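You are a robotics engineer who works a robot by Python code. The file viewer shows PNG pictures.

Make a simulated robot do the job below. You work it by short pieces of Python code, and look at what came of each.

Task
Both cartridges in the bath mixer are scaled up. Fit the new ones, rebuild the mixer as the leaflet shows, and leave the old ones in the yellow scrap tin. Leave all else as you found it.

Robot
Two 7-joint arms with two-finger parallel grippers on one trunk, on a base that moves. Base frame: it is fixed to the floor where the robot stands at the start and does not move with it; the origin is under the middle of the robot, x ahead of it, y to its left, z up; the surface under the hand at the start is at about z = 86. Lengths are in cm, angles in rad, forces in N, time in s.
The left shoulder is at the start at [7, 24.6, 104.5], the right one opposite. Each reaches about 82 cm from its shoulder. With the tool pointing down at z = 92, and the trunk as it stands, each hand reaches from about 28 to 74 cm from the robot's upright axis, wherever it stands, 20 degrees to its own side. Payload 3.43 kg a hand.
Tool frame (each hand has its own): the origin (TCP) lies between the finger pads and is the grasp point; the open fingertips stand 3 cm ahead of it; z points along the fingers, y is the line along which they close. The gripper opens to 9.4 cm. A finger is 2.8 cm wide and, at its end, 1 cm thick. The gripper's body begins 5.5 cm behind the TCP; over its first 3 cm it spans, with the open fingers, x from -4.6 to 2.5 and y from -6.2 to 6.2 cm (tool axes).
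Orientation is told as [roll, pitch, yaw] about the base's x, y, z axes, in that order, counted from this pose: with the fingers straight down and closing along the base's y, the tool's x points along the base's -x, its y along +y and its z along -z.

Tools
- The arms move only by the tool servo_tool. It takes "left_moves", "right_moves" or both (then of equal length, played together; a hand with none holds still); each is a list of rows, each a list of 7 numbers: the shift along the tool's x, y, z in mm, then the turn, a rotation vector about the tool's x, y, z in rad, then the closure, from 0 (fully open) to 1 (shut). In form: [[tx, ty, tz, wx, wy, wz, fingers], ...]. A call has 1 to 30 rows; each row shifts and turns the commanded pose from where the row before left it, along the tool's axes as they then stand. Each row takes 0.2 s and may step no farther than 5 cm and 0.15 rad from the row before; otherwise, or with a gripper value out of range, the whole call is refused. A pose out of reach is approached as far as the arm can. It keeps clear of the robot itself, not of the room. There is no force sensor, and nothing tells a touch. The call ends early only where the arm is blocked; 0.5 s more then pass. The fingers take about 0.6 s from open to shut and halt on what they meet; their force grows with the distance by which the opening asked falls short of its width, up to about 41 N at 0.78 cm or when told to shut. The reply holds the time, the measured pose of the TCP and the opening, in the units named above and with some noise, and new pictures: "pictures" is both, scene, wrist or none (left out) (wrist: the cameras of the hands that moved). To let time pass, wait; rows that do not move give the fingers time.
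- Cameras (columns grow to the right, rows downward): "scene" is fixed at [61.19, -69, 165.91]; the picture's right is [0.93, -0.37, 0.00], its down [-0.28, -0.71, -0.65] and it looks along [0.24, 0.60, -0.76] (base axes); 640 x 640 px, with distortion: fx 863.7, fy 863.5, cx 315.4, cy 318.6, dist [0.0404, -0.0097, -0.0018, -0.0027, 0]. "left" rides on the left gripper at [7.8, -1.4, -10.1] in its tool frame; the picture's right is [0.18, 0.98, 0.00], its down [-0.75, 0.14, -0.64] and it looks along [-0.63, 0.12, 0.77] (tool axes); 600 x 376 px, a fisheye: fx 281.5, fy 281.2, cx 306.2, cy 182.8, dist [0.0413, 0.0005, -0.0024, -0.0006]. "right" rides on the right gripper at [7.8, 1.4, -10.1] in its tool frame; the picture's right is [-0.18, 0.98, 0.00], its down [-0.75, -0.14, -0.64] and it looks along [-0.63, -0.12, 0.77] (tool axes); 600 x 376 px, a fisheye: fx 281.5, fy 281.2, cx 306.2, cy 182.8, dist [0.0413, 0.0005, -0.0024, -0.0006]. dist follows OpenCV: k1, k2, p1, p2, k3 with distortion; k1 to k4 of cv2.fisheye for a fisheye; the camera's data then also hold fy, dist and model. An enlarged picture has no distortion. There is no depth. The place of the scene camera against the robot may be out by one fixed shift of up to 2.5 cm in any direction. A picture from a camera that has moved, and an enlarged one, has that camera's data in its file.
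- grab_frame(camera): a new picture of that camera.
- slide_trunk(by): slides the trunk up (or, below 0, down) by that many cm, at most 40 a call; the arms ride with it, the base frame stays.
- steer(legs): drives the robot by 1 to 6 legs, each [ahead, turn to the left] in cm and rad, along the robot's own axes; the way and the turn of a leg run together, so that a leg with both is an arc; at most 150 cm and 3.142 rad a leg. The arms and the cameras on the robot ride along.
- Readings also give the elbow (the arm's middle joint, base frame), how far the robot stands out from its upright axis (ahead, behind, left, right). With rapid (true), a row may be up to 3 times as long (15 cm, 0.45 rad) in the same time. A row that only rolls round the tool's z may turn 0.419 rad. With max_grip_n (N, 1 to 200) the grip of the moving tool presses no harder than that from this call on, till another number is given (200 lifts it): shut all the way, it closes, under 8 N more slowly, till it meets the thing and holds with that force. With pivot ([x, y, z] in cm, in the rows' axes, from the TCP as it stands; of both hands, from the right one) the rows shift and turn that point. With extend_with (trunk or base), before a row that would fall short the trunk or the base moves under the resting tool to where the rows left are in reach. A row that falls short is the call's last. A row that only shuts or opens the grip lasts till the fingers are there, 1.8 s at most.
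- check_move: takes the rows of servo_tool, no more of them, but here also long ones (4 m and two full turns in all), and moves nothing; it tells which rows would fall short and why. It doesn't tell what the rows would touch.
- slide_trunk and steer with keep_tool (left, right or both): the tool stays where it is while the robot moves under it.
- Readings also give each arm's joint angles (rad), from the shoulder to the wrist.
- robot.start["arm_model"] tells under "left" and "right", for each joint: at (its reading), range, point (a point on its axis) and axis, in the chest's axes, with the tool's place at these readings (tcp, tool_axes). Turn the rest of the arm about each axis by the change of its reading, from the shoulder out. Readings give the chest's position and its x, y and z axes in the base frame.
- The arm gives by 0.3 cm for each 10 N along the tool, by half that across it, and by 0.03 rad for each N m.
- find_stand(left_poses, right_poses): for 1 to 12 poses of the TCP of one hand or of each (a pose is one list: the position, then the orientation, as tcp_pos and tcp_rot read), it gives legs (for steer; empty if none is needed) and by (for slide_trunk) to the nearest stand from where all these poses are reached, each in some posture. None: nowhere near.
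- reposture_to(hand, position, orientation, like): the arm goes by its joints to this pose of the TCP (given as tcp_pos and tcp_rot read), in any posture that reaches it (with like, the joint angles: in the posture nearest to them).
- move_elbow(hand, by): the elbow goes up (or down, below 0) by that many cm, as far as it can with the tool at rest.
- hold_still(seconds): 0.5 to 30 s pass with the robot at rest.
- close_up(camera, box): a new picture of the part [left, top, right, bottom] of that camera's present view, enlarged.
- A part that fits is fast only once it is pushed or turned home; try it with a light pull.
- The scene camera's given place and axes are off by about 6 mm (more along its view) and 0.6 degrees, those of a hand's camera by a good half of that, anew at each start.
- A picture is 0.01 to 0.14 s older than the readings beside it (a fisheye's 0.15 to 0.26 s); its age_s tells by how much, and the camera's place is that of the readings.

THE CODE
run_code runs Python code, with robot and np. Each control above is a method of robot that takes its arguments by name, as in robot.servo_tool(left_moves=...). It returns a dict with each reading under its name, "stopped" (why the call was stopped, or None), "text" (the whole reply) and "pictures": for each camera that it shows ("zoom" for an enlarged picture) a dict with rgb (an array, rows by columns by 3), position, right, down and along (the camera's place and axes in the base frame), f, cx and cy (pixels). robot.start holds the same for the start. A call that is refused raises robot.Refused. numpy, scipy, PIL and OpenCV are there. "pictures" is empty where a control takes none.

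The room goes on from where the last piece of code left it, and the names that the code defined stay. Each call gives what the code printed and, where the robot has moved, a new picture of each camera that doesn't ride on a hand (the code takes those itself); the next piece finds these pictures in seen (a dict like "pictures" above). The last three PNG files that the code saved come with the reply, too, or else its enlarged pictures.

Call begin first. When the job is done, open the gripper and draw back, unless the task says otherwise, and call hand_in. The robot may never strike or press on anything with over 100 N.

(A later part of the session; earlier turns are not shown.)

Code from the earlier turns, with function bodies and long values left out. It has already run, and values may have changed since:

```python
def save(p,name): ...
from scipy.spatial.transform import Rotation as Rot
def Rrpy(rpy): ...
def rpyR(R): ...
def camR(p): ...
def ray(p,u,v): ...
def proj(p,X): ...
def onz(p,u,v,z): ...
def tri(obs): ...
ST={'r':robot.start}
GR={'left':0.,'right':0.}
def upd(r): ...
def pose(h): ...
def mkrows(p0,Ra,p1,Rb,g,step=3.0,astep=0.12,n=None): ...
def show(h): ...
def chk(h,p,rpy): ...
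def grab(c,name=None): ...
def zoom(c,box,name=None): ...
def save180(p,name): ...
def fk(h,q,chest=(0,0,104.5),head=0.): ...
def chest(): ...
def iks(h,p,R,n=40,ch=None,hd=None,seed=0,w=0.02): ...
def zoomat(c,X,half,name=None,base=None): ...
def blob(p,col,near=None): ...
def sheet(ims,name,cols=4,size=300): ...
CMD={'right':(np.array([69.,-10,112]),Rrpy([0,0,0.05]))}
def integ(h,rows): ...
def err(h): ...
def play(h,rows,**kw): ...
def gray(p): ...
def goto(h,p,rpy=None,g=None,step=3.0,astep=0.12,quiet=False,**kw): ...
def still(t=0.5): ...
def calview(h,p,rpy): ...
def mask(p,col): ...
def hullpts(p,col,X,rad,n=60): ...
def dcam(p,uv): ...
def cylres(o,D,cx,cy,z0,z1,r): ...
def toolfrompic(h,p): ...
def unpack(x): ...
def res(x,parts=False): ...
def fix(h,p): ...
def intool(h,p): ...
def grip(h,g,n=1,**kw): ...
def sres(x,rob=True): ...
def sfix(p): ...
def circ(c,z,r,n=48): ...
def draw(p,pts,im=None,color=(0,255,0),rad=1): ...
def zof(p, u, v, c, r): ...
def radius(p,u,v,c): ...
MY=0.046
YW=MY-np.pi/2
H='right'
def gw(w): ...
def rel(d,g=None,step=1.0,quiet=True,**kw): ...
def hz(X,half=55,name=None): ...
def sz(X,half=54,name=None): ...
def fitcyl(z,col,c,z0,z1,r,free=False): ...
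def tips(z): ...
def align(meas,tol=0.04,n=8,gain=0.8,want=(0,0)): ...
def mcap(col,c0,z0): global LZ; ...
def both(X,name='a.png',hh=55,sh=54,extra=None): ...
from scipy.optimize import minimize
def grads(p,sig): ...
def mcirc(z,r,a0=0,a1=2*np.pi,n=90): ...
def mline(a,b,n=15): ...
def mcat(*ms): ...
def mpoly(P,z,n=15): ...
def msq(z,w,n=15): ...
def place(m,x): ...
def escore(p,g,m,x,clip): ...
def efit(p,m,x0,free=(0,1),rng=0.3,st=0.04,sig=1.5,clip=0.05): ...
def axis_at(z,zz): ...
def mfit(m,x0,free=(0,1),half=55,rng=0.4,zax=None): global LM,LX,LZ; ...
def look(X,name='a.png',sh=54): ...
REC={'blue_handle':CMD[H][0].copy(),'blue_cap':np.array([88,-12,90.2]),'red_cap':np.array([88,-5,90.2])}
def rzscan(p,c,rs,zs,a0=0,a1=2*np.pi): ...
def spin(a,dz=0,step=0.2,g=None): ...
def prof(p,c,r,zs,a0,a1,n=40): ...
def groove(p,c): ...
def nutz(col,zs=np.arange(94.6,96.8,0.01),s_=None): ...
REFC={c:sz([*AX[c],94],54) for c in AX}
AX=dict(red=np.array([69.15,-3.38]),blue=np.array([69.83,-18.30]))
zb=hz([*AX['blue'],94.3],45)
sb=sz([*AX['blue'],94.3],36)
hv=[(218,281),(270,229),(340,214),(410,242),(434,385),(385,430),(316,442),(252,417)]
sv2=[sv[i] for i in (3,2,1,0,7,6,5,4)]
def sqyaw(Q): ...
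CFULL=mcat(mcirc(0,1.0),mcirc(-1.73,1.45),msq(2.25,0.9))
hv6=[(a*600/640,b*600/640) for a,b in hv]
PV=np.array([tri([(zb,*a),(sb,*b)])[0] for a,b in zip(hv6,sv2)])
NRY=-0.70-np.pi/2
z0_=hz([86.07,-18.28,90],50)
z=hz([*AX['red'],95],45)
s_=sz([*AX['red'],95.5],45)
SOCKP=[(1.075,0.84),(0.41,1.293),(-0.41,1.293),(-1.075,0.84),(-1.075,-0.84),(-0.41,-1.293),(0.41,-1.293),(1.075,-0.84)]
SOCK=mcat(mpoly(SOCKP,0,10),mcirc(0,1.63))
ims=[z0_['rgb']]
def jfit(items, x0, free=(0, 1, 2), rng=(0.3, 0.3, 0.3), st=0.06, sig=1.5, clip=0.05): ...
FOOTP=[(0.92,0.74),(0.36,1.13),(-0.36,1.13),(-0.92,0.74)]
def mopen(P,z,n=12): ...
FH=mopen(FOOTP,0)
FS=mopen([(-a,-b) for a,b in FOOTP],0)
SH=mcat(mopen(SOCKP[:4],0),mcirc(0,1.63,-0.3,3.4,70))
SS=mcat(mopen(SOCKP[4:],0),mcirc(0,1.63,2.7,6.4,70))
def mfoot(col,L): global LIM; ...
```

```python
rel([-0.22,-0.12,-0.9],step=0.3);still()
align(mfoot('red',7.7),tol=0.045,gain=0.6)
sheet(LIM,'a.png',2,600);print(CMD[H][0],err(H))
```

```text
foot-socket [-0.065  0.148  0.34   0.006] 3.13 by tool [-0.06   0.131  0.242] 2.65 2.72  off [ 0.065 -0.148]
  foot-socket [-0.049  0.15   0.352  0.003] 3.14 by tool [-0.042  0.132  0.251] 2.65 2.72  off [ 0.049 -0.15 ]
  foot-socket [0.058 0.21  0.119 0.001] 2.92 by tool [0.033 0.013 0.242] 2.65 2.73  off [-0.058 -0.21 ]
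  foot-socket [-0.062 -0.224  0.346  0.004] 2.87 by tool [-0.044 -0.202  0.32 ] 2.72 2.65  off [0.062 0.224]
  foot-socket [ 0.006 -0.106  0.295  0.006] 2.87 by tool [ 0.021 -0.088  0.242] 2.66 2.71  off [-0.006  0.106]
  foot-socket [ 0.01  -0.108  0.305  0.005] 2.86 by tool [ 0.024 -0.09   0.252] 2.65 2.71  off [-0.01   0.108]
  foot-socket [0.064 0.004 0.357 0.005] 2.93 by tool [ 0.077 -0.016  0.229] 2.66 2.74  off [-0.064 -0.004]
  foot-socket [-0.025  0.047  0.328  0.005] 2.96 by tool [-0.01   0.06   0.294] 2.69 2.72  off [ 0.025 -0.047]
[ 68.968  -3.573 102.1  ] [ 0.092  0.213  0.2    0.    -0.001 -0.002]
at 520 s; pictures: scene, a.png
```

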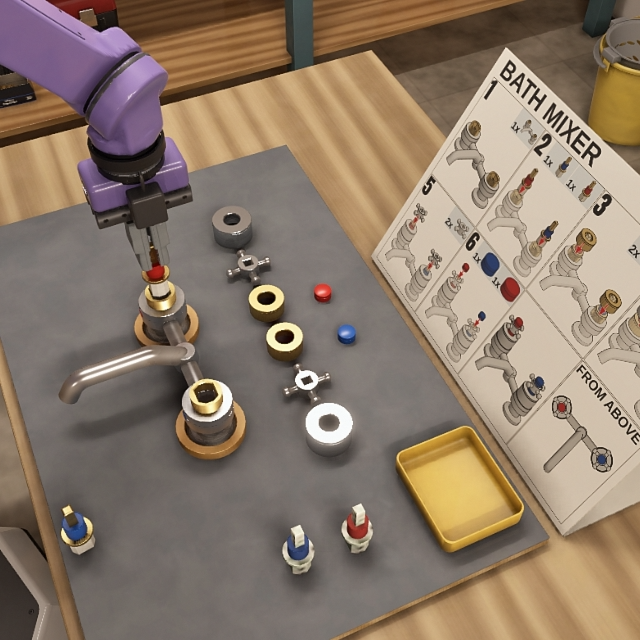

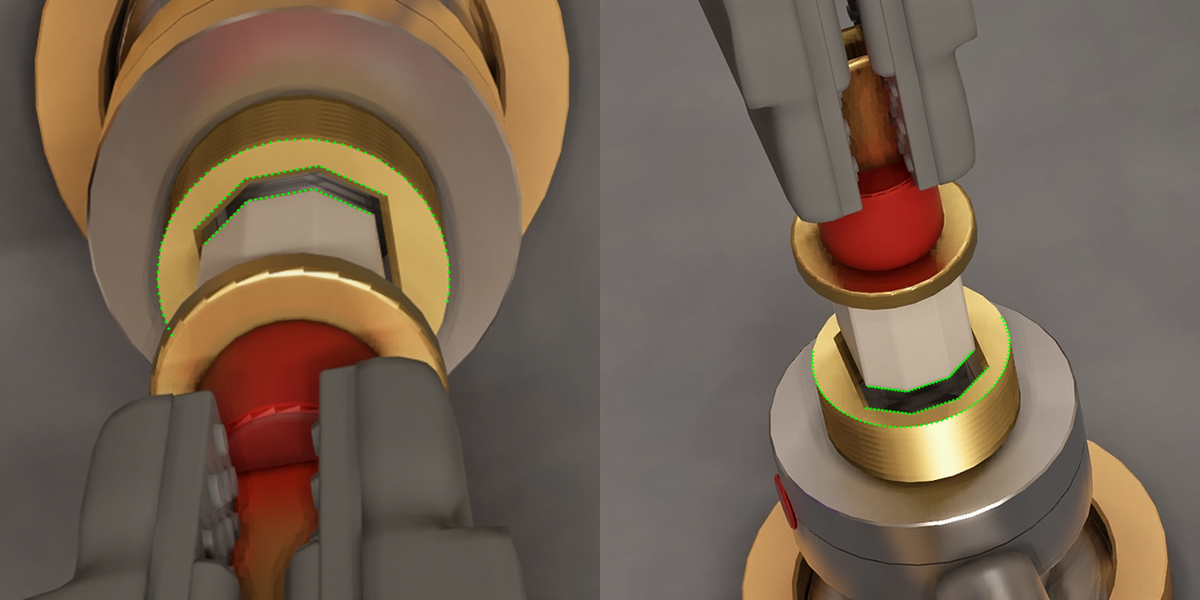

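```python
rel([0,0,-0.8],step=0.1);still();print(err(H),pose(H)[0])
z,s_=both([*AX['red'],95],hh=45,sh=45)
```

```text
[ 0.202  0.183  0.03   0.    -0.001 -0.002] [ 69.17  -3.39 101.33]
at 522 s; pictures: scene, a.png
```

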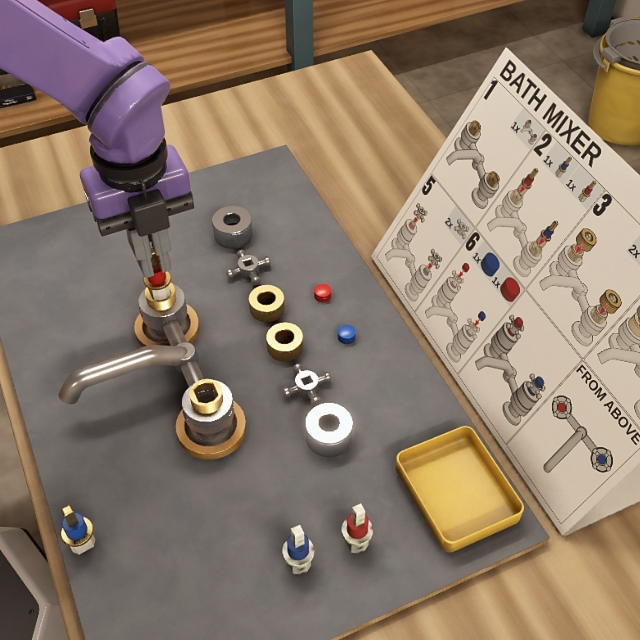

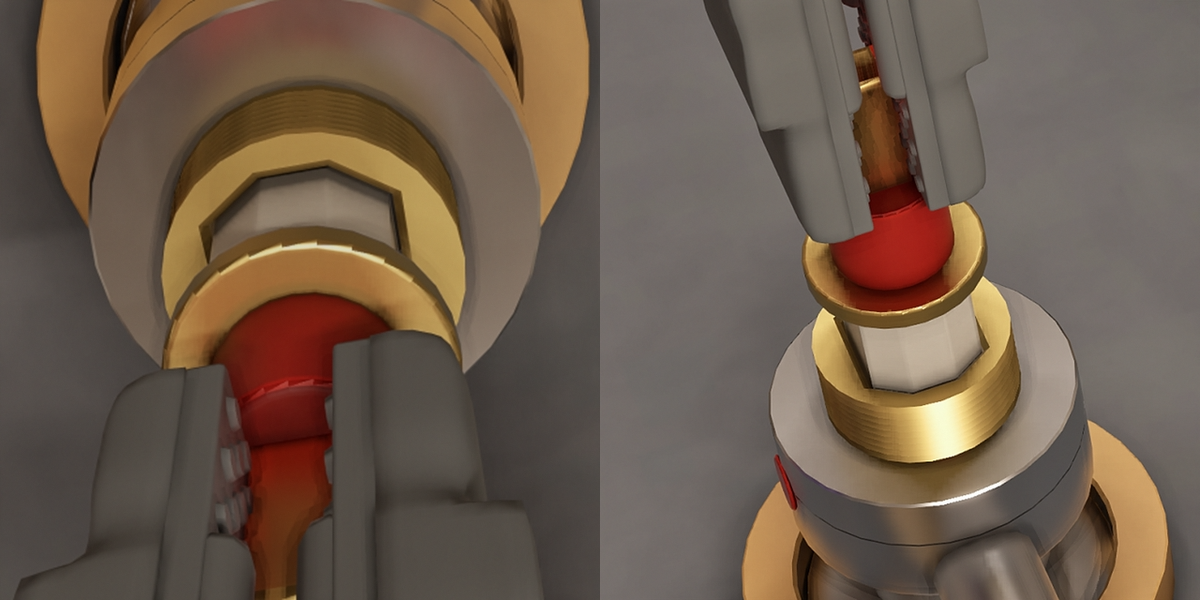

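```python
def cartz(col,s_=None,zs=np.arange(95.9,98.0,0.01)):
    s_=sz([*AX[col],94],54) if s_ is None else s_
    xb,qb=groove(s_,AX[col]);g=grads(s_,1.2)
    m=mcat(mcirc(-1.73,1.0,-2.6,-0.9,30),mcirc(-1.76,1.45,-2.7,-0.8,40),mcirc(-2.08,1.46,-2.5,-1.0,30),mcirc(-0.03,1.0,-2.2,-1.3,20))
    sc=[escore(s_,g,m,[*xb[:2],z_,0],0.05) for z_ in zs]
    print('  body',xb[:2],round(qb,3),'collar top',round(float(zs[int(np.argmax(sc))]),2),round(max(sc),2))
    return s_
for c in AX: cartz(c,REFC[c])
for zt in (100.3,99.6,99.3,99.0):
    goto(H,[*CMD[H][0][:2],zt],step=0.12,quiet=True);still();print(zt,pose(H)[0],err(H));s_=cartz('red')
sheet([REFC['red']['rgb'],s_['rgb']],'a.png',2,640)
```

```text
body [69.176 -3.42 ] 0.132 collar top 96.33 1.95
  body [ 69.847 -18.319] 0.137 collar top 96.34 1.97
100.3 [ 69.21  -3.41 100.38] [ 0.242  0.163  0.08   0.    -0.001 -0.002]
  body [69.173 -3.419] 0.135 collar top 97.2 1.96
99.6 [69.04 -3.37 99.55] [ 0.072  0.203 -0.05   0.    -0.001 -0.002]
  body [69.174 -3.419] 0.135 collar top 96.31 1.88
99.3 [69.06 -3.37 99.45] [ 0.092  0.203  0.15   0.    -0.004 -0.003]
  body [69.171 -3.419] 0.135 collar top 96.25 1.75
99.0 [69.06 -3.38 99.44] [ 0.092  0.193  0.44   0.    -0.006 -0.005]
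  body [69.171 -3.419] 0.134 collar top 96.25 1.76
at 529 s; pictures: scene, a.png
```

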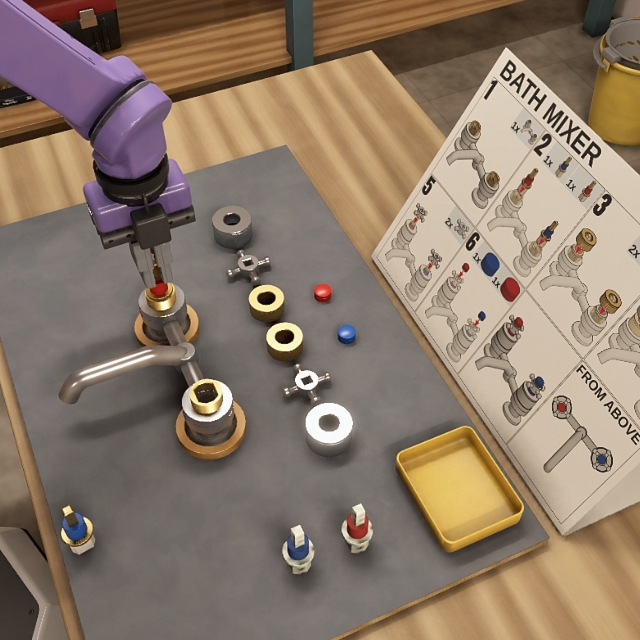

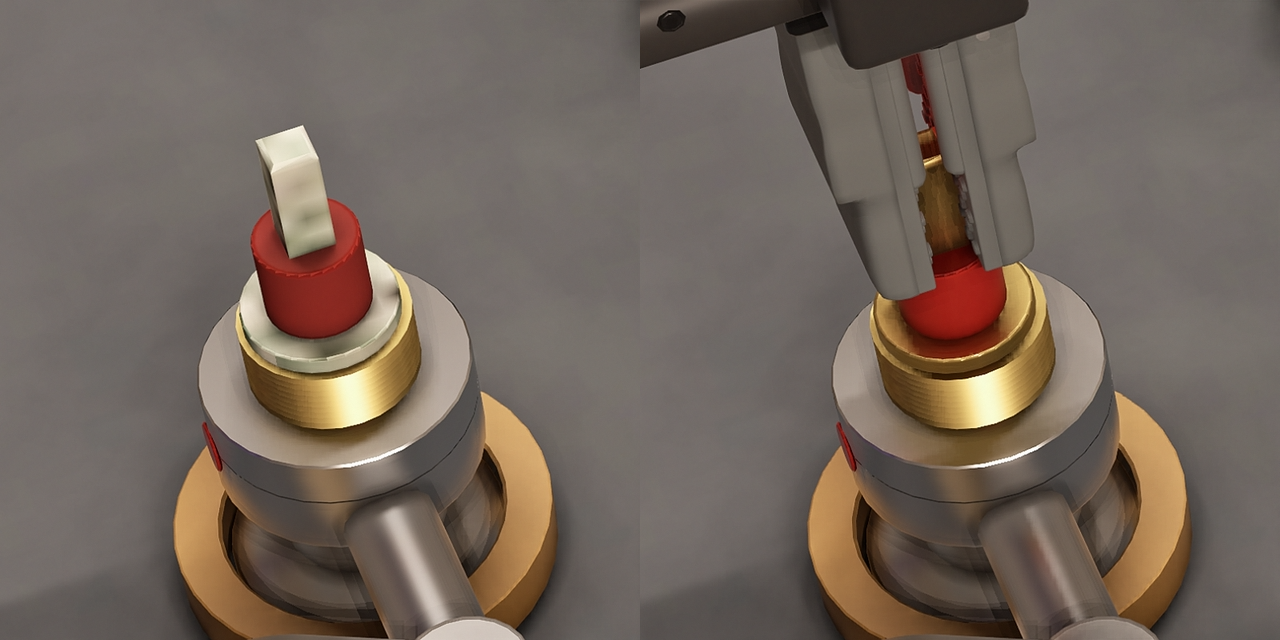

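```python
goto(H,[*CMD[H][0][:2],99.4],quiet=True);grip(H,gw(1.5));grip(H,gw(3.4));still()
rel([0,0,5],step=1.2);still();s0=cartz('red')
CMD[H]=(CMD[H][0]+[0.05,0.08,0],CMD[H][1])
s_=sz([54.3,-26,90.5],45);x1,q=efit(s_,CFULL,[54.3,-25.95,91.65,0.18],free=(0,1,3),rng=0.6,st=0.06);print(x1,q);NB=x1
goto(H,[66,-20,105],[0,0,0.18],quiet=False)
chk(H,[*NB[:2],103],[0,0,NB[3]]);chk(H,[*NB[:2],94.8],[0,0,NB[3]])
sheet([s0['rgb'],draw(s_,place(CFULL,x1)[0])],'a.png',2,640)
```

```text
body [69.172 -3.419] 0.134 collar top 96.26 2.09
[ 54.325 -25.96   91.65    0.206] 1.86
right [66.13, -19.93, 104.95] [0.001, -0.004, 0.178] w 3.39 q [2.964, 0.232, -0.269, 2.239, -0.066, -0.791, 0.284] elb [43.22, -25.0, 148.22]
   err [ 0.13   0.07  -0.05   0.002 -0.004 -0.002]
right hand would fall short: row 7, 8, 9, 10 (row 7: joint 1, 4 at its end (1 is at the shoulder); short by 0.6 cm and 0.0 rad; the last pose is in reach with the trunk moved by -15.0 cm; with extend_with the robot looks for a place from which the rows are in reach)
right hand would fall short: row 8, 9, 10 (row 8: joint 4 at its end (1 is at the shoulder); short by 1.8 cm and 0.0 rad; the last pose is in reach with the trunk moved by -25.0 cm; with extend_with the robot looks for a place from which the rows are in reach)
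at 537 s; pictures: scene, a.png
```

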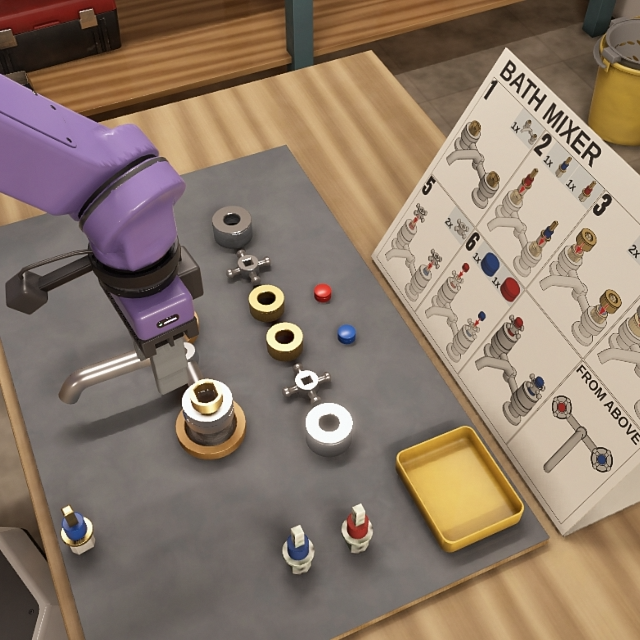

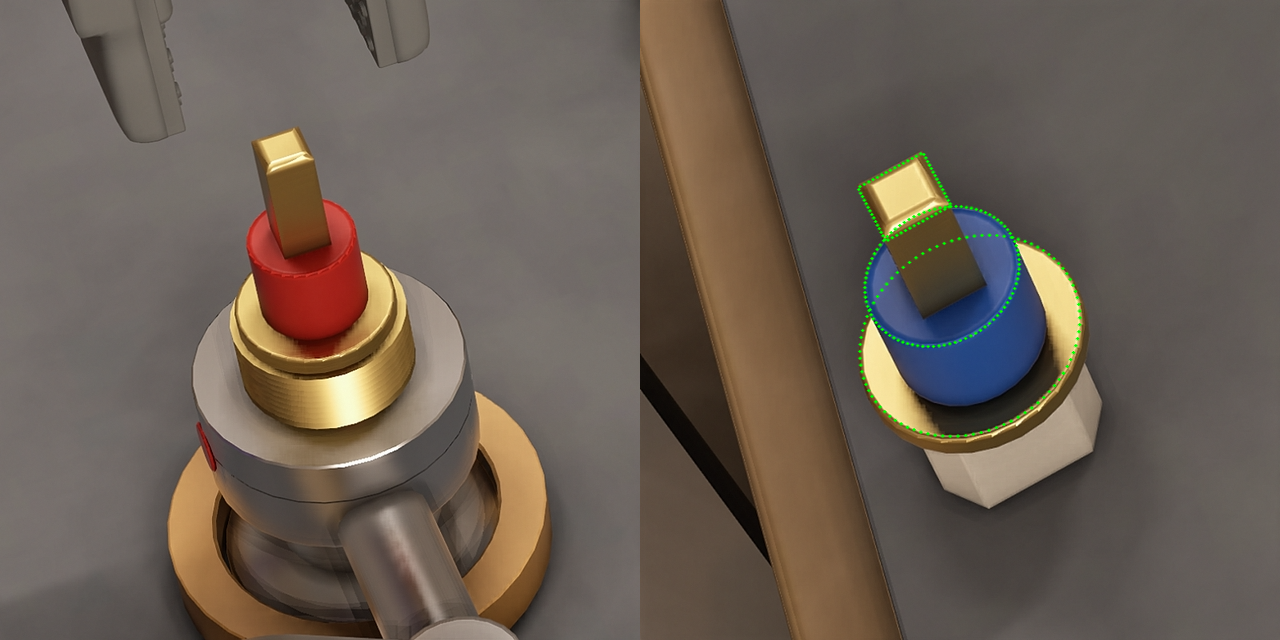

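```python
def rebase(h=H,n=5):
    P=[];Rs=[]
    for i in range(n):
        play(h,[[0,0,(3 if i%2==0 else -3),0,0,0,GR[h]]]);still();p,R=pose(h)
        P.append(p-R[:,2]*(0.3 if i%2==0 else 0));Rs.append(R)
    R=Rot.from_matrix(Rs).mean().as_matrix();CMD[h]=(np.mean(P,0)+R[:,2]*(0.3 if n%2 else 0),R);print('rebased',CMD[h][0],rpyR(R))
goto(H,[68,-20,107],quiet=True)
r=upd(robot.steer(legs=[[0,-0.36]]));print(r['text']);CMD[H]=pose(H);rebase()
chk(H,[*NB[:2],103],[0,0,NB[3]]);chk(H,[*NB[:2],94.8],[0,0,NB[3]])
```

```text
clock: 540.4
left_tcp_pos: [58.38, 19.75, 133.03]
left_tcp_rot: [0.003, 0.004, -0.007]
left_gripper_width: 9.4
left_joint angles: [2.786, 0.723, 0.984, 1.712, 0.108, -2.257, 1.628]
left_elbow: [34.8, 41.64, 142.59]
right_tcp_pos: [57.96, -36.09, 107.13]
right_tcp_rot: [0.0, -0.006, -0.18]
right_gripper_width: 3.39
right_joint angles: [2.96, 0.218, -0.267, 2.157, 0.002, -0.885, 0.271]
right_elbow: [32.74, -31.72, 148.2]
trunk travel left (down, up): [-79.1, 4.9]
robot x, y, heading: [18.29, 0.07, -0.002]
stands out: [45.4, 27.2, 49.9, 40.9]
chest position: [18.27, 0.04, 121.12]
chest axes: [[1.0, -0.0044, -0.0001], [0.0044, 1.0, -0.0004], [0.0001, 0.0004, 1.0]]
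rebased [ 57.973 -35.974 106.69 ] [ 0.    -0.006 -0.181]
every row is in reach
every row is in reach
at 546 s; pictures: scene
```

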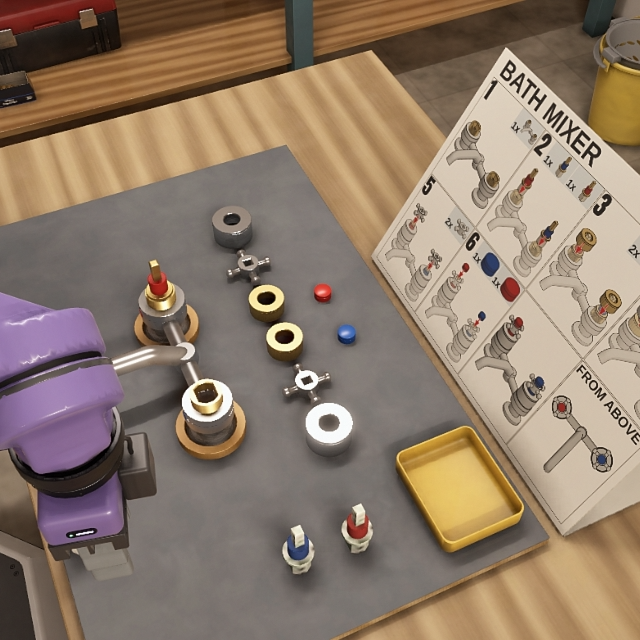

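```python
goto(H,[*NB[:2],101],[0,0,NB[3]]);still()
print(mfit(CFULL,[*NB[:2],91.7,NB[3]],free=(0,1,2,3),half=50,rng=0.6)());z0_=draw(LZ,place(LM,LX)[0],rad=.8)
goto(H,[*NB[:2],94.85],step=1.0);still()
align(mfit(CFULL,[*NB[:2],91.7,NB[3]],free=(0,1,2,3),half=55),tol=0.05,gain=0.6)
print(rpyR(LZ['tR']),'yaw diff',LX[3]-rpyR(LZ['tR'])[2],'tips above collar',LZ['tp'][2]-3-LX[2])
sheet([z0_,draw(LZ,place(LM,LX)[0],rad=.8)],'a.png',2,600)
```

```text
right [53.97, -26.21, 101.09] [0.003, 0.003, 0.203] w 3.39 q [2.878, 0.152, -0.014, 2.386, -0.141, -0.59, 0.147] elb [35.73, -29.26, 148.18]
   err [-0.355 -0.25   0.09   0.002  0.004 -0.003]
  fit [ 54.282 -26.113  91.831   0.17 ] 1.93 tcp [ 53.951 -26.13  101.061][ 0.354 -0.014]
right [54.16, -25.91, 94.83] [0.003, 0.003, 0.203] w 3.39 q [2.641, 0.113, -0.01, 2.346, -0.215, -0.356, 0.11] elb [41.71, -28.05, 144.86]
   err [-0.165  0.05  -0.02   0.002  0.004 -0.003]
  fit [ 54.291 -26.146  91.807   0.208] 1.74 tcp [ 54.106 -25.988  94.904]  off [ 0.192 -0.165]
  fit [ 54.207 -26.131  91.786   0.198] 1.74 tcp [ 54.262 -26.047  94.954]  off [-0.044 -0.097]
  fit [ 54.217 -26.149  91.707   0.203] 1.75 tcp [ 54.222 -26.161  94.872]  off [ 0.003 -0.003]
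[0.005 0.001 0.203] yaw diff 0.0005856790358357566 tips above collar 0.16463391862652088
at 552 s; pictures: scene, a.png
```

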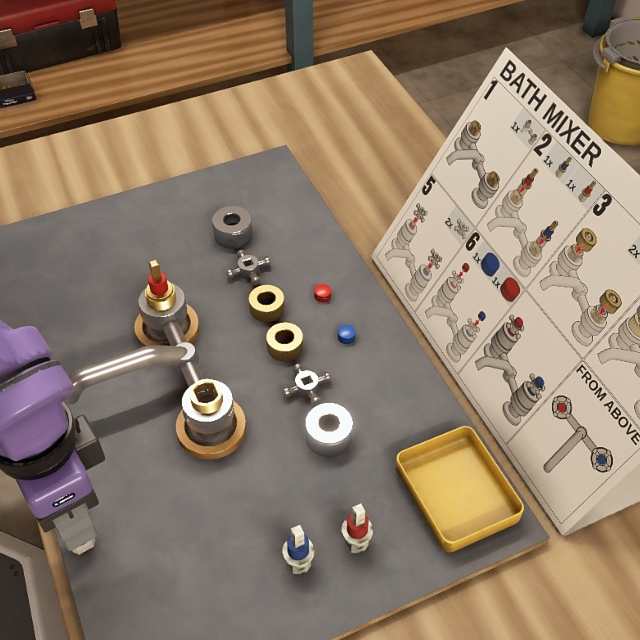

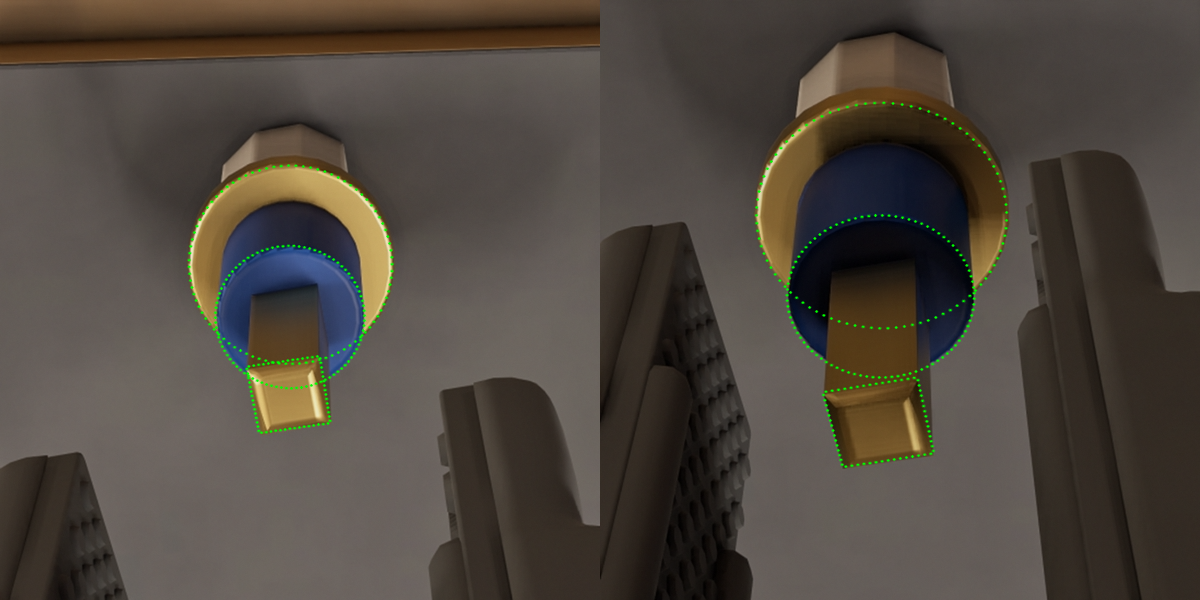

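```python
grip(H,gw(1.5));print(grip(H,1.0));still()
rel([0,0,2],step=0.5);rel([1,0,8.5],step=2)
CMD[H]=(CMD[H][0],Rot.from_rotvec([0.002,0.003,-0.003]).as_matrix()@CMD[H][1])
goto(H,[*AX['blue'],105],[0,0,YW+0.004],quiet=True);goto(H,[*AX['blue'],102.8],step=0.7);still()
e=mfoot('blue',7.65)();print(e)
sheet(LIM,'a.png',2,600)
```

```text
0.81
right [69.87, -18.4, 102.86] [-0.001, -0.005, -1.513] w 0.8 q [2.525, -0.044, 0.148, 1.726, 0.175, -0.937, 1.957] elb [44.06, -23.48, 143.02]
   err [ 0.04  -0.1    0.06  -0.005  0.001  0.008]
  foot-socket [ 0.027 -0.093  1.001 -0.006] 3.0 by tool [ 0.033 -0.128  0.921] 2.56 2.61[-0.027  0.093]
at 564 s; pictures: scene, a.png
```

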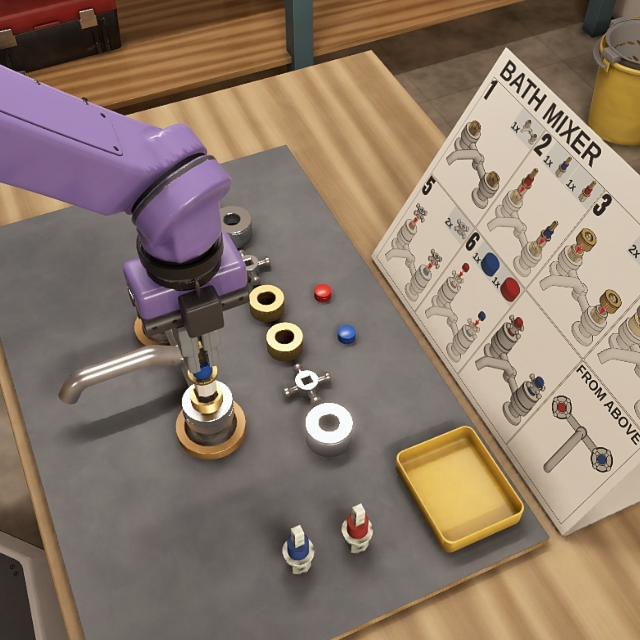

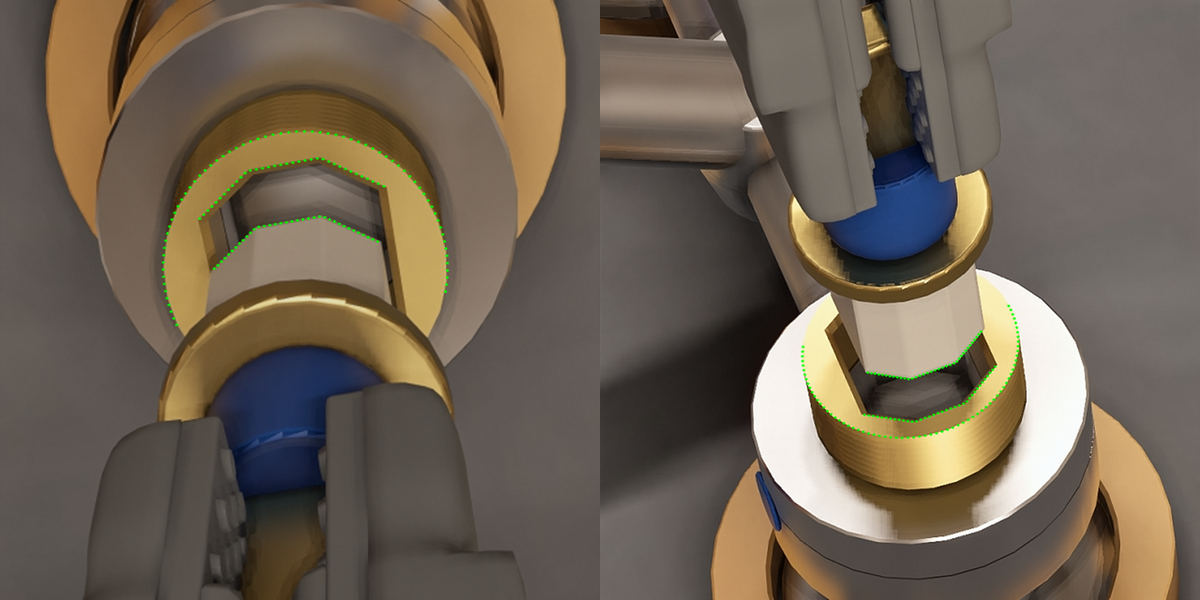

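```python
rel([-0.02,0.06,-0.7],step=0.2);still()
e=align(mfoot('blue',7.65),tol=0.06,gain=0.5)
rel([0,0,-0.8],step=0.1);still();print(err(H),pose(H)[0])
z,s_=both([*AX['blue'],95],hh=45,sh=45)
```

```text
foot-socket [0.027 0.064 0.29  0.007] 3.08 by tool [0.033 0.054 0.279] 2.48 2.57  off [-0.027 -0.064]
  foot-socket [-0.08   0.008  0.272  0.002] 2.95 by tool [-0.067  0.018  0.3  ] 2.51 2.59  off [ 0.08  -0.008]
  foot-socket [-0.084  0.013  0.263  0.003] 2.94 by tool [-0.071  0.025  0.3  ] 2.47 2.59  off [ 0.084 -0.013]
  foot-socket [ 0.026 -0.022  0.335  0.002] 2.91 by tool [ 0.034 -0.017  0.344] 2.52 2.57  off [-0.026  0.022]
[ 0.011 -0.027 -0.01  -0.005  0.001  0.008] [ 69.89 -18.31 101.29]
at 571 s; pictures: scene, a.png
```

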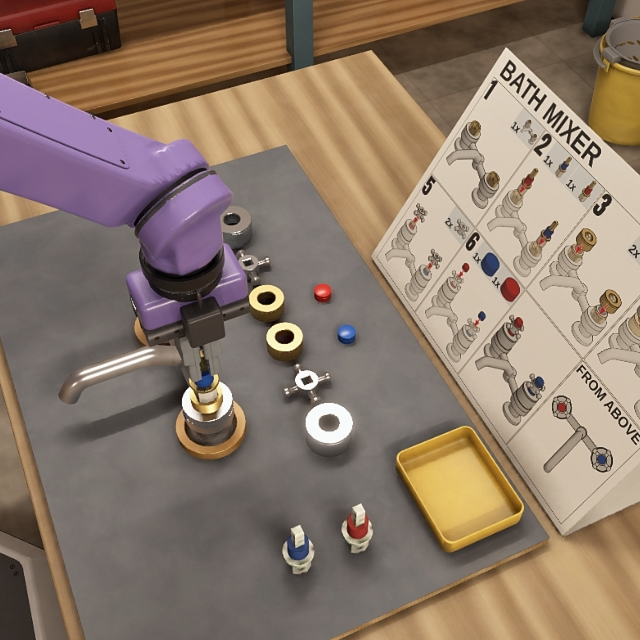

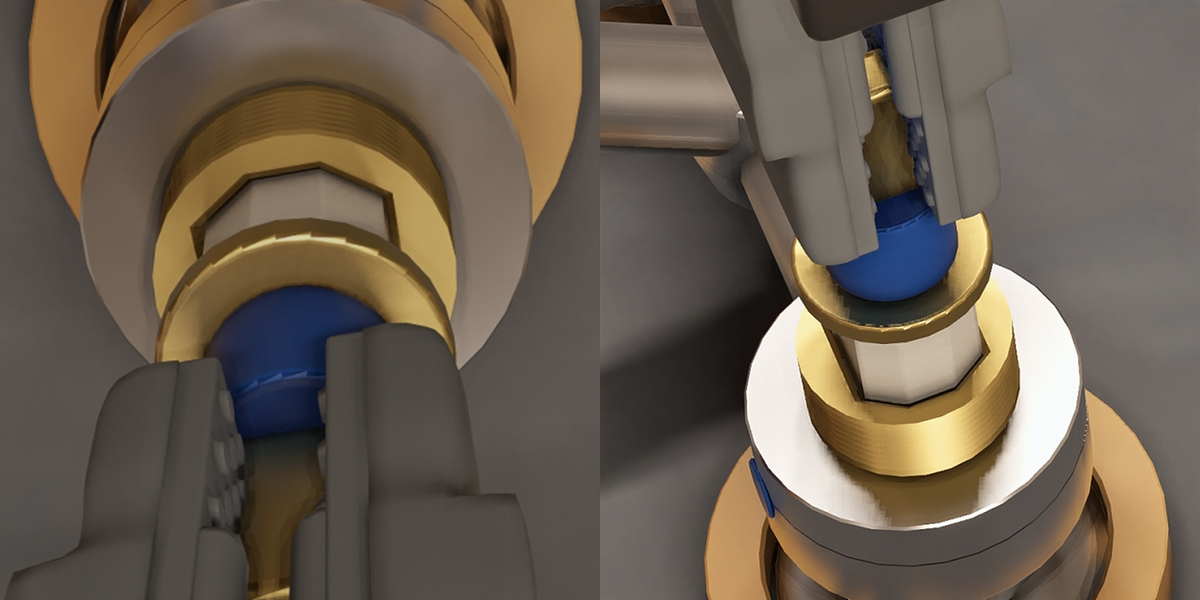

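```python
for zt in (100.3,99.6,99.3,99.0):
    goto(H,[*CMD[H][0][:2],zt],step=0.12,quiet=True);still();print(zt,pose(H)[0],err(H));s_=cartz('blue')
goto(H,[*CMD[H][0][:2],99.4],quiet=True);grip(H,gw(1.5));grip(H,gw(3.4));still()
rel([0,0,5],step=1.2);still();s0=cartz('blue')
goto(H,[66,-34,107],quiet=True)
r=upd(robot.steer(legs=[[0,0.36]]));print(r['robot x, y, heading']);show(H)
r=upd(robot.reposture_to(hand='right',position=[76,-14,107],orientation=[0,0,YW],like=ST['r']['right_joint angles']));CMD[H]=(np.array([76.,-14,107]),Rrpy([0,0,YW]));show(H);print(err(H))
sheet([REFC['blue']['rgb'],s0['rgb']],'a.png',2,640)
```

```text
100.3 [ 69.87 -18.3  100.54] [-0.009 -0.017  0.24  -0.005  0.001  0.008]
  body [ 69.846 -18.32 ] 0.137 collar top 97.19 2.03
99.6 [ 69.72 -18.22  99.57] [-0.159  0.063 -0.03  -0.005  0.001  0.008]
  body [ 69.846 -18.319] 0.138 collar top 96.41 1.94
99.3 [ 69.72 -18.25  99.55] [-0.159  0.033  0.25  -0.007  0.001  0.008]
  body [ 69.846 -18.319] 0.138 collar top 96.34 1.89
99.0 [ 69.72 -18.26  99.55] [-0.159  0.023  0.55  -0.004 -0.     0.008]
  body [ 69.845 -18.319] 0.137 collar top 96.34 1.88
  body [ 69.846 -18.318] 0.138 collar top 96.32 2.13
[18.21, -0.43, 0.351]
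right [74.8, -15.09, 107.33] [0.002, -0.006, -1.157] w 3.4 q [2.742, 0.229, -0.115, 1.868, 0.044, -1.0, 1.726] elb [48.37, -22.37, 145.77]
right [76.09, -14.2, 107.04] [-0.001, 0.001, -1.525] w 3.4 q [2.683, 0.119, -0.159, 1.808, 0.223, -1.009, 1.983] elb [49.15, -19.21, 145.77]
[ 0.09  -0.2    0.04   0.001  0.001 -0.   ]
at 588 s; pictures: scene, a.png
```

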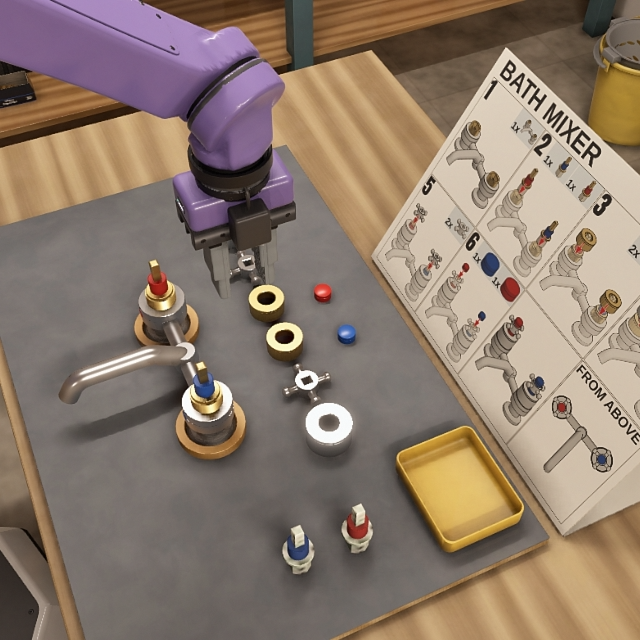

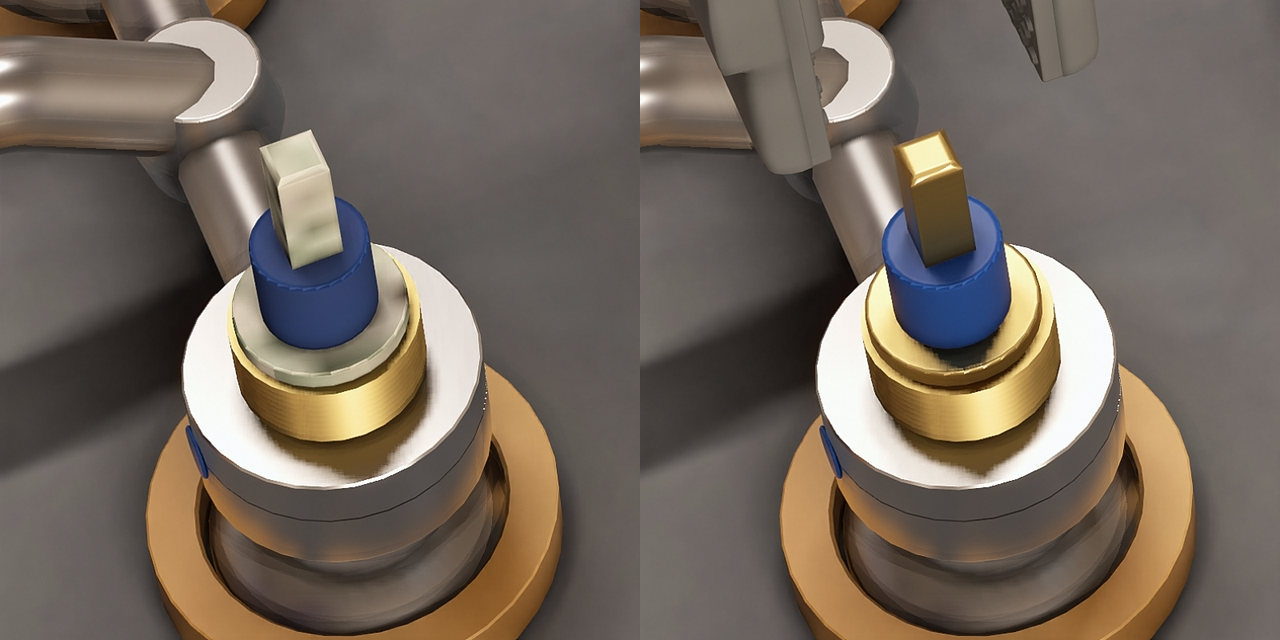

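```python
def pick(name,m,ztop,zt,w,half=75,minq=2.0,free=(0,1),yaw=None,tol=0.05,close=True):
    p=REC[name][:2]
    goto(H,[*CMD[H][0][:2],max(CMD[H][0][2],104)],quiet=True,g=gw(w))
    goto(H,[*p,104],[0,0,YW if yaw is None else yaw],quiet=True);goto(H,[*p,zt+4.5],quiet=True);still()
    z=hz([*p,ztop],half);x,q=efit(z,m,[*p,ztop,MY],free,rng=0.6,st=0.06);print('hover fit',x,q)
    if q<minq: save(z,'a.png');raise Exception('not found')
    goto(H,[*x[:2],zt],step=0.8,quiet=True);still()
    for i in range(2):
        dz=zt-pose(H)[0][2]
        if abs(dz)>0.12: rel([0,0,dz*0.8]);still()
    align(mfit(m,[*x[:2],ztop,x[3]],free,half=half),tol=tol,gain=0.5)
    if close: print('width',grip(H,1.0));still()
NUTT=mcat(mcirc(0,2.05),mcirc(0,1.13))
pick('blue_nut',NUTT,89.17,90.5,5.6,free=(0,1,2));z0_=draw(LZ,place(LM,LX)[0],rad=.8)
LN=LZ['tp'][2]-LX[2];print('tcp above nut top',LN)
rel([0,0,2],step=0.5);goto(H,[*CMD[H][0][:2],104],quiet=True);goto(H,[*AX['blue'],104],quiet=True);goto(H,[*AX['blue'],103],quiet=True);still()
z=hz([*AX['blue'],98],70);s_=sz([*AX['blue'],97],54)
sheet([z0_,z['rgb'],s_['rgb']],'a.png',3,600)
```

```text
hover fit [ 81.005 -10.641  89.086   0.046] 2.93
  fit [ 80.998 -10.72   89.131   0.046] 3.33 tcp [ 81.018 -10.614  90.626]  off [-0.023 -0.111]
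  fit [ 80.946 -10.816  89.066   0.046] 3.32 tcp [ 80.863 -10.672  90.436]  off [ 0.081 -0.148]
  fit [ 80.958 -10.688  89.093   0.046] 3.31 tcp [ 80.987 -10.577  90.449]  off [-0.031 -0.114]
  fit [ 80.965 -10.661  89.071   0.046] 3.29 tcp [ 80.957 -10.644  90.509]  off [ 0.009 -0.021]
width 4.17
tcp above nut top 1.4373674943939534
at 603 s; pictures: scene, a.png
```

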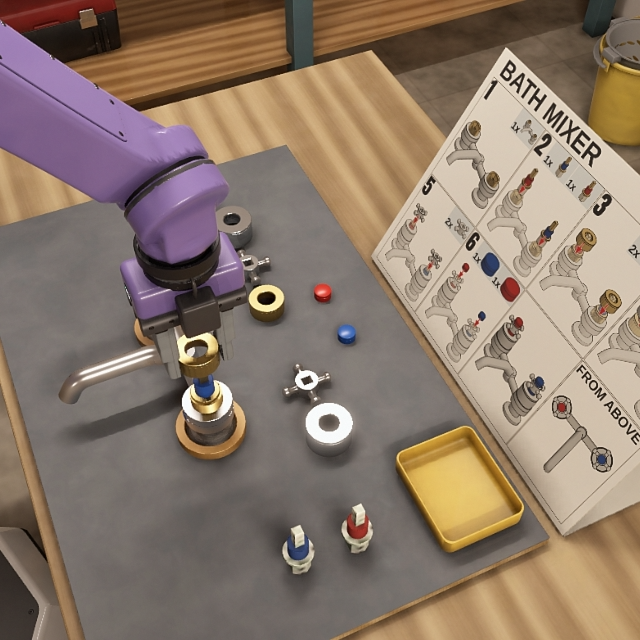

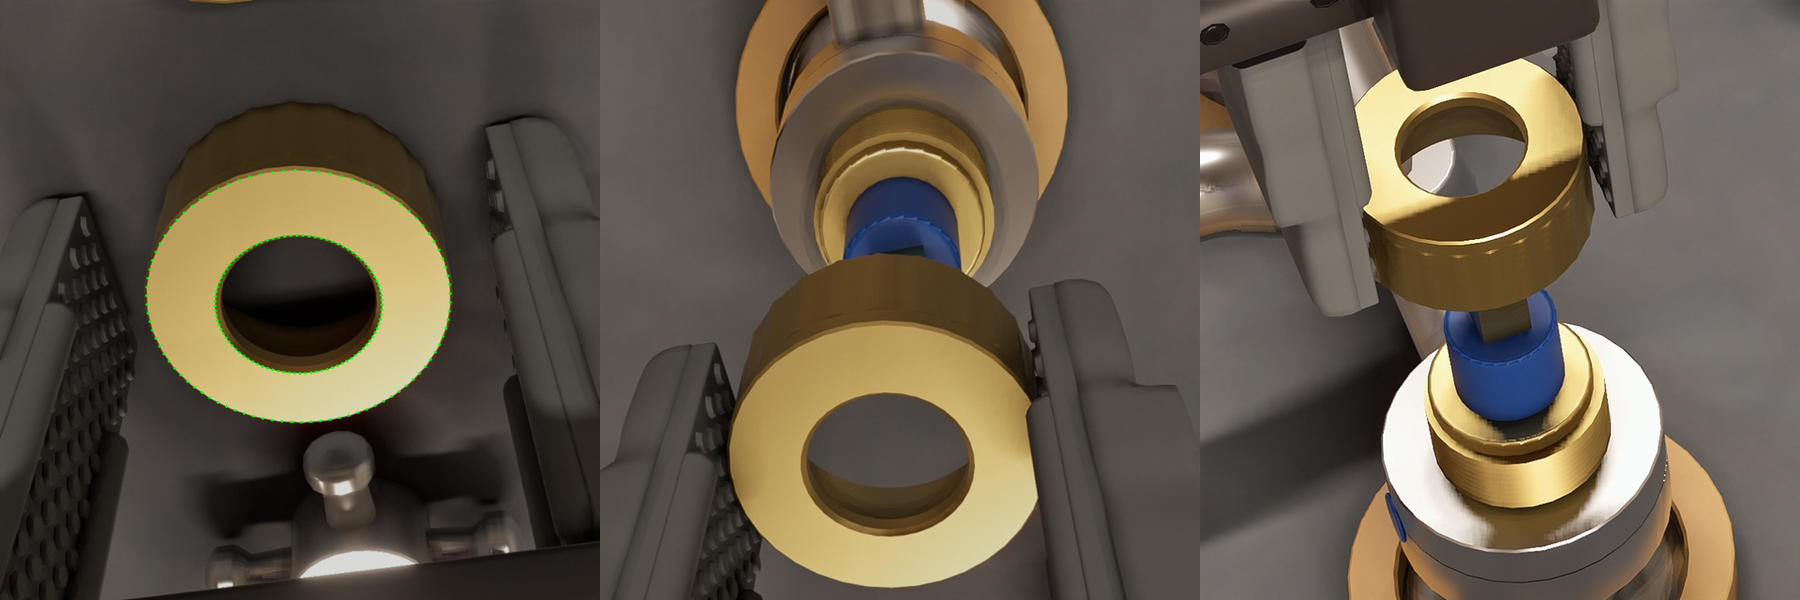

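```python
VH=mcat(mcirc(92.74,2.56,-0.4,3.5,110),mcirc(92.74,1.63,0.3,2.8,40))
def mpart(col,mh,ms,Ltop,vh=None,hh=70,zc=None):
    def f():
        global LIM,LREL
        zt=pose(H)[0][2]-Ltop
        z=hz([*AX[col],(zt+93)/2 if zc is None else zc],hh);s_=sz([*AX[col],(zt+92)/2 if zc is None else zc],54)
        V=VH if vh is None else vh
        oh,q1=efit(z,V,[*AX[col],0,0]);c,q2=groove(s_,AX[col]);os_=np.r_[c,0,0]
        g=np.r_[axis_at(z,zt)-oh[:2],z['tp'][2]-Ltop,0]
        x,q=jfit([(z,mh,oh),(s_,ms,os_)],g,free=(0,1,2),rng=(0.12,0.18,0.24));LREL=x
        LIM=[draw(z,np.r_[place(V,oh)[0],place(mh,oh+x)[0]],rad=.8),draw(s_,np.r_[circ(c,91.74,2.575),place(ms,os_+x)[0]],rad=.8)]
        print('  part-valve',x[:3],q,'by tool',g[:3],q1,round(q2,2),end='');return -x[:2]
    return f
NUTS=mcat(mcirc(0,2.06,-2.9,-0.6,50),mcirc(0,1.12,-3.1,0,30),mcirc(-1.96,2.05,-2.5,-1.0,30))
print(mpart('blue',NUTT,NUTS,LN)());im0=LIM
goto(H,[*(CMD[H][0][:2]-0.7*LREL[:2]),98.6],step=0.4,quiet=True);still()
align(mpart('blue',NUTT,NUTS,LN),tol=0.05,gain=0.5)
sheet(im0+LIM,'a.png',2,600)
```

```text
part-valve [ -0.199  -0.073 101.7  ] 2.55 by tool [ -0.196  -0.094 101.627] 1.79 0.14[0.199 0.073]
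  part-valve [ 0.066 -0.009 97.257] 2.42 by tool [ 0.086  0.    97.221] 1.62 0.14  off [-0.066  0.009]
  part-valve [ 0.037  0.018 97.176] 2.47 by tool [ 0.056  0.025 97.145] 1.63 0.14  off [-0.037 -0.018]
at 608 s; pictures: scene, a.png
```

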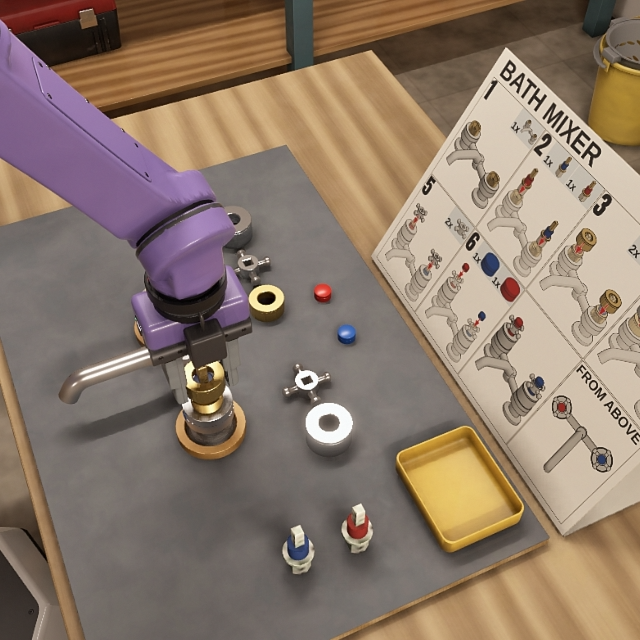

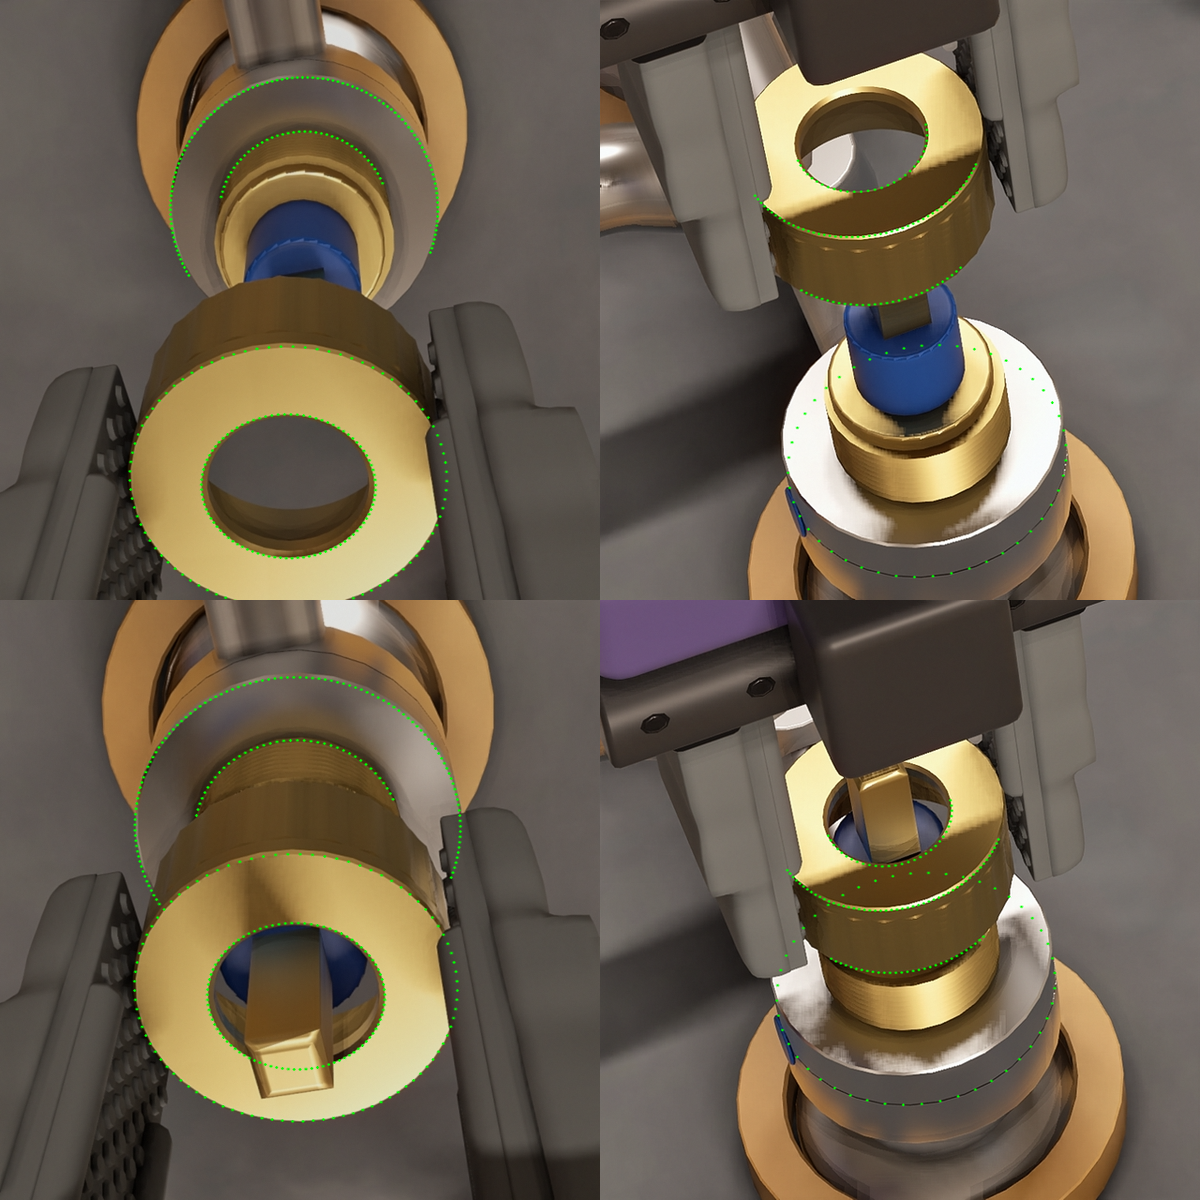

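```python
for zt in (97.8,97.2,96.8,96.6):
    goto(H,[*CMD[H][0][:2],zt],step=0.1,quiet=True);still();print(zt,err(H));mpart('blue',NUTT,NUTS,LN)();print()
    if LREL[2]>zt-LN+0.35: break
nutz('blue');sheet(LIM,'a.png',2,600)
```

```text
97.8 [ 0.054 -0.076 -0.04   0.001  0.001 -0.   ]
  part-valve [ 0.106  0.014 96.41 ] 2.5 by tool [ 0.117  0.005 96.348] 1.54 0.14
97.2 [ 0.044 -0.116  0.08   0.002  0.001 -0.   ]
  part-valve [ 0.02  -0.032 95.853] 2.3 by tool [ 0.011 -0.048 95.779] 1.51 0.14
96.8 [-0.176 -0.026 -0.15   0.001  0.001 -0.   ]
  part-valve [-0.008  0.011 95.32 ] 2.33 by tool [ 0.006  0.068 95.363] 1.23 0.14
96.6 [-0.176 -0.026  0.05   0.001  0.001 -0.   ]
  part-valve [-0.007  0.011 95.319] 2.33 by tool [ 0.008  0.068 95.363] 1.22 0.14
  body [ 69.848 -18.327] 0.139 nut top 95.34 2.8
at 615 s; pictures: scene, a.png
```

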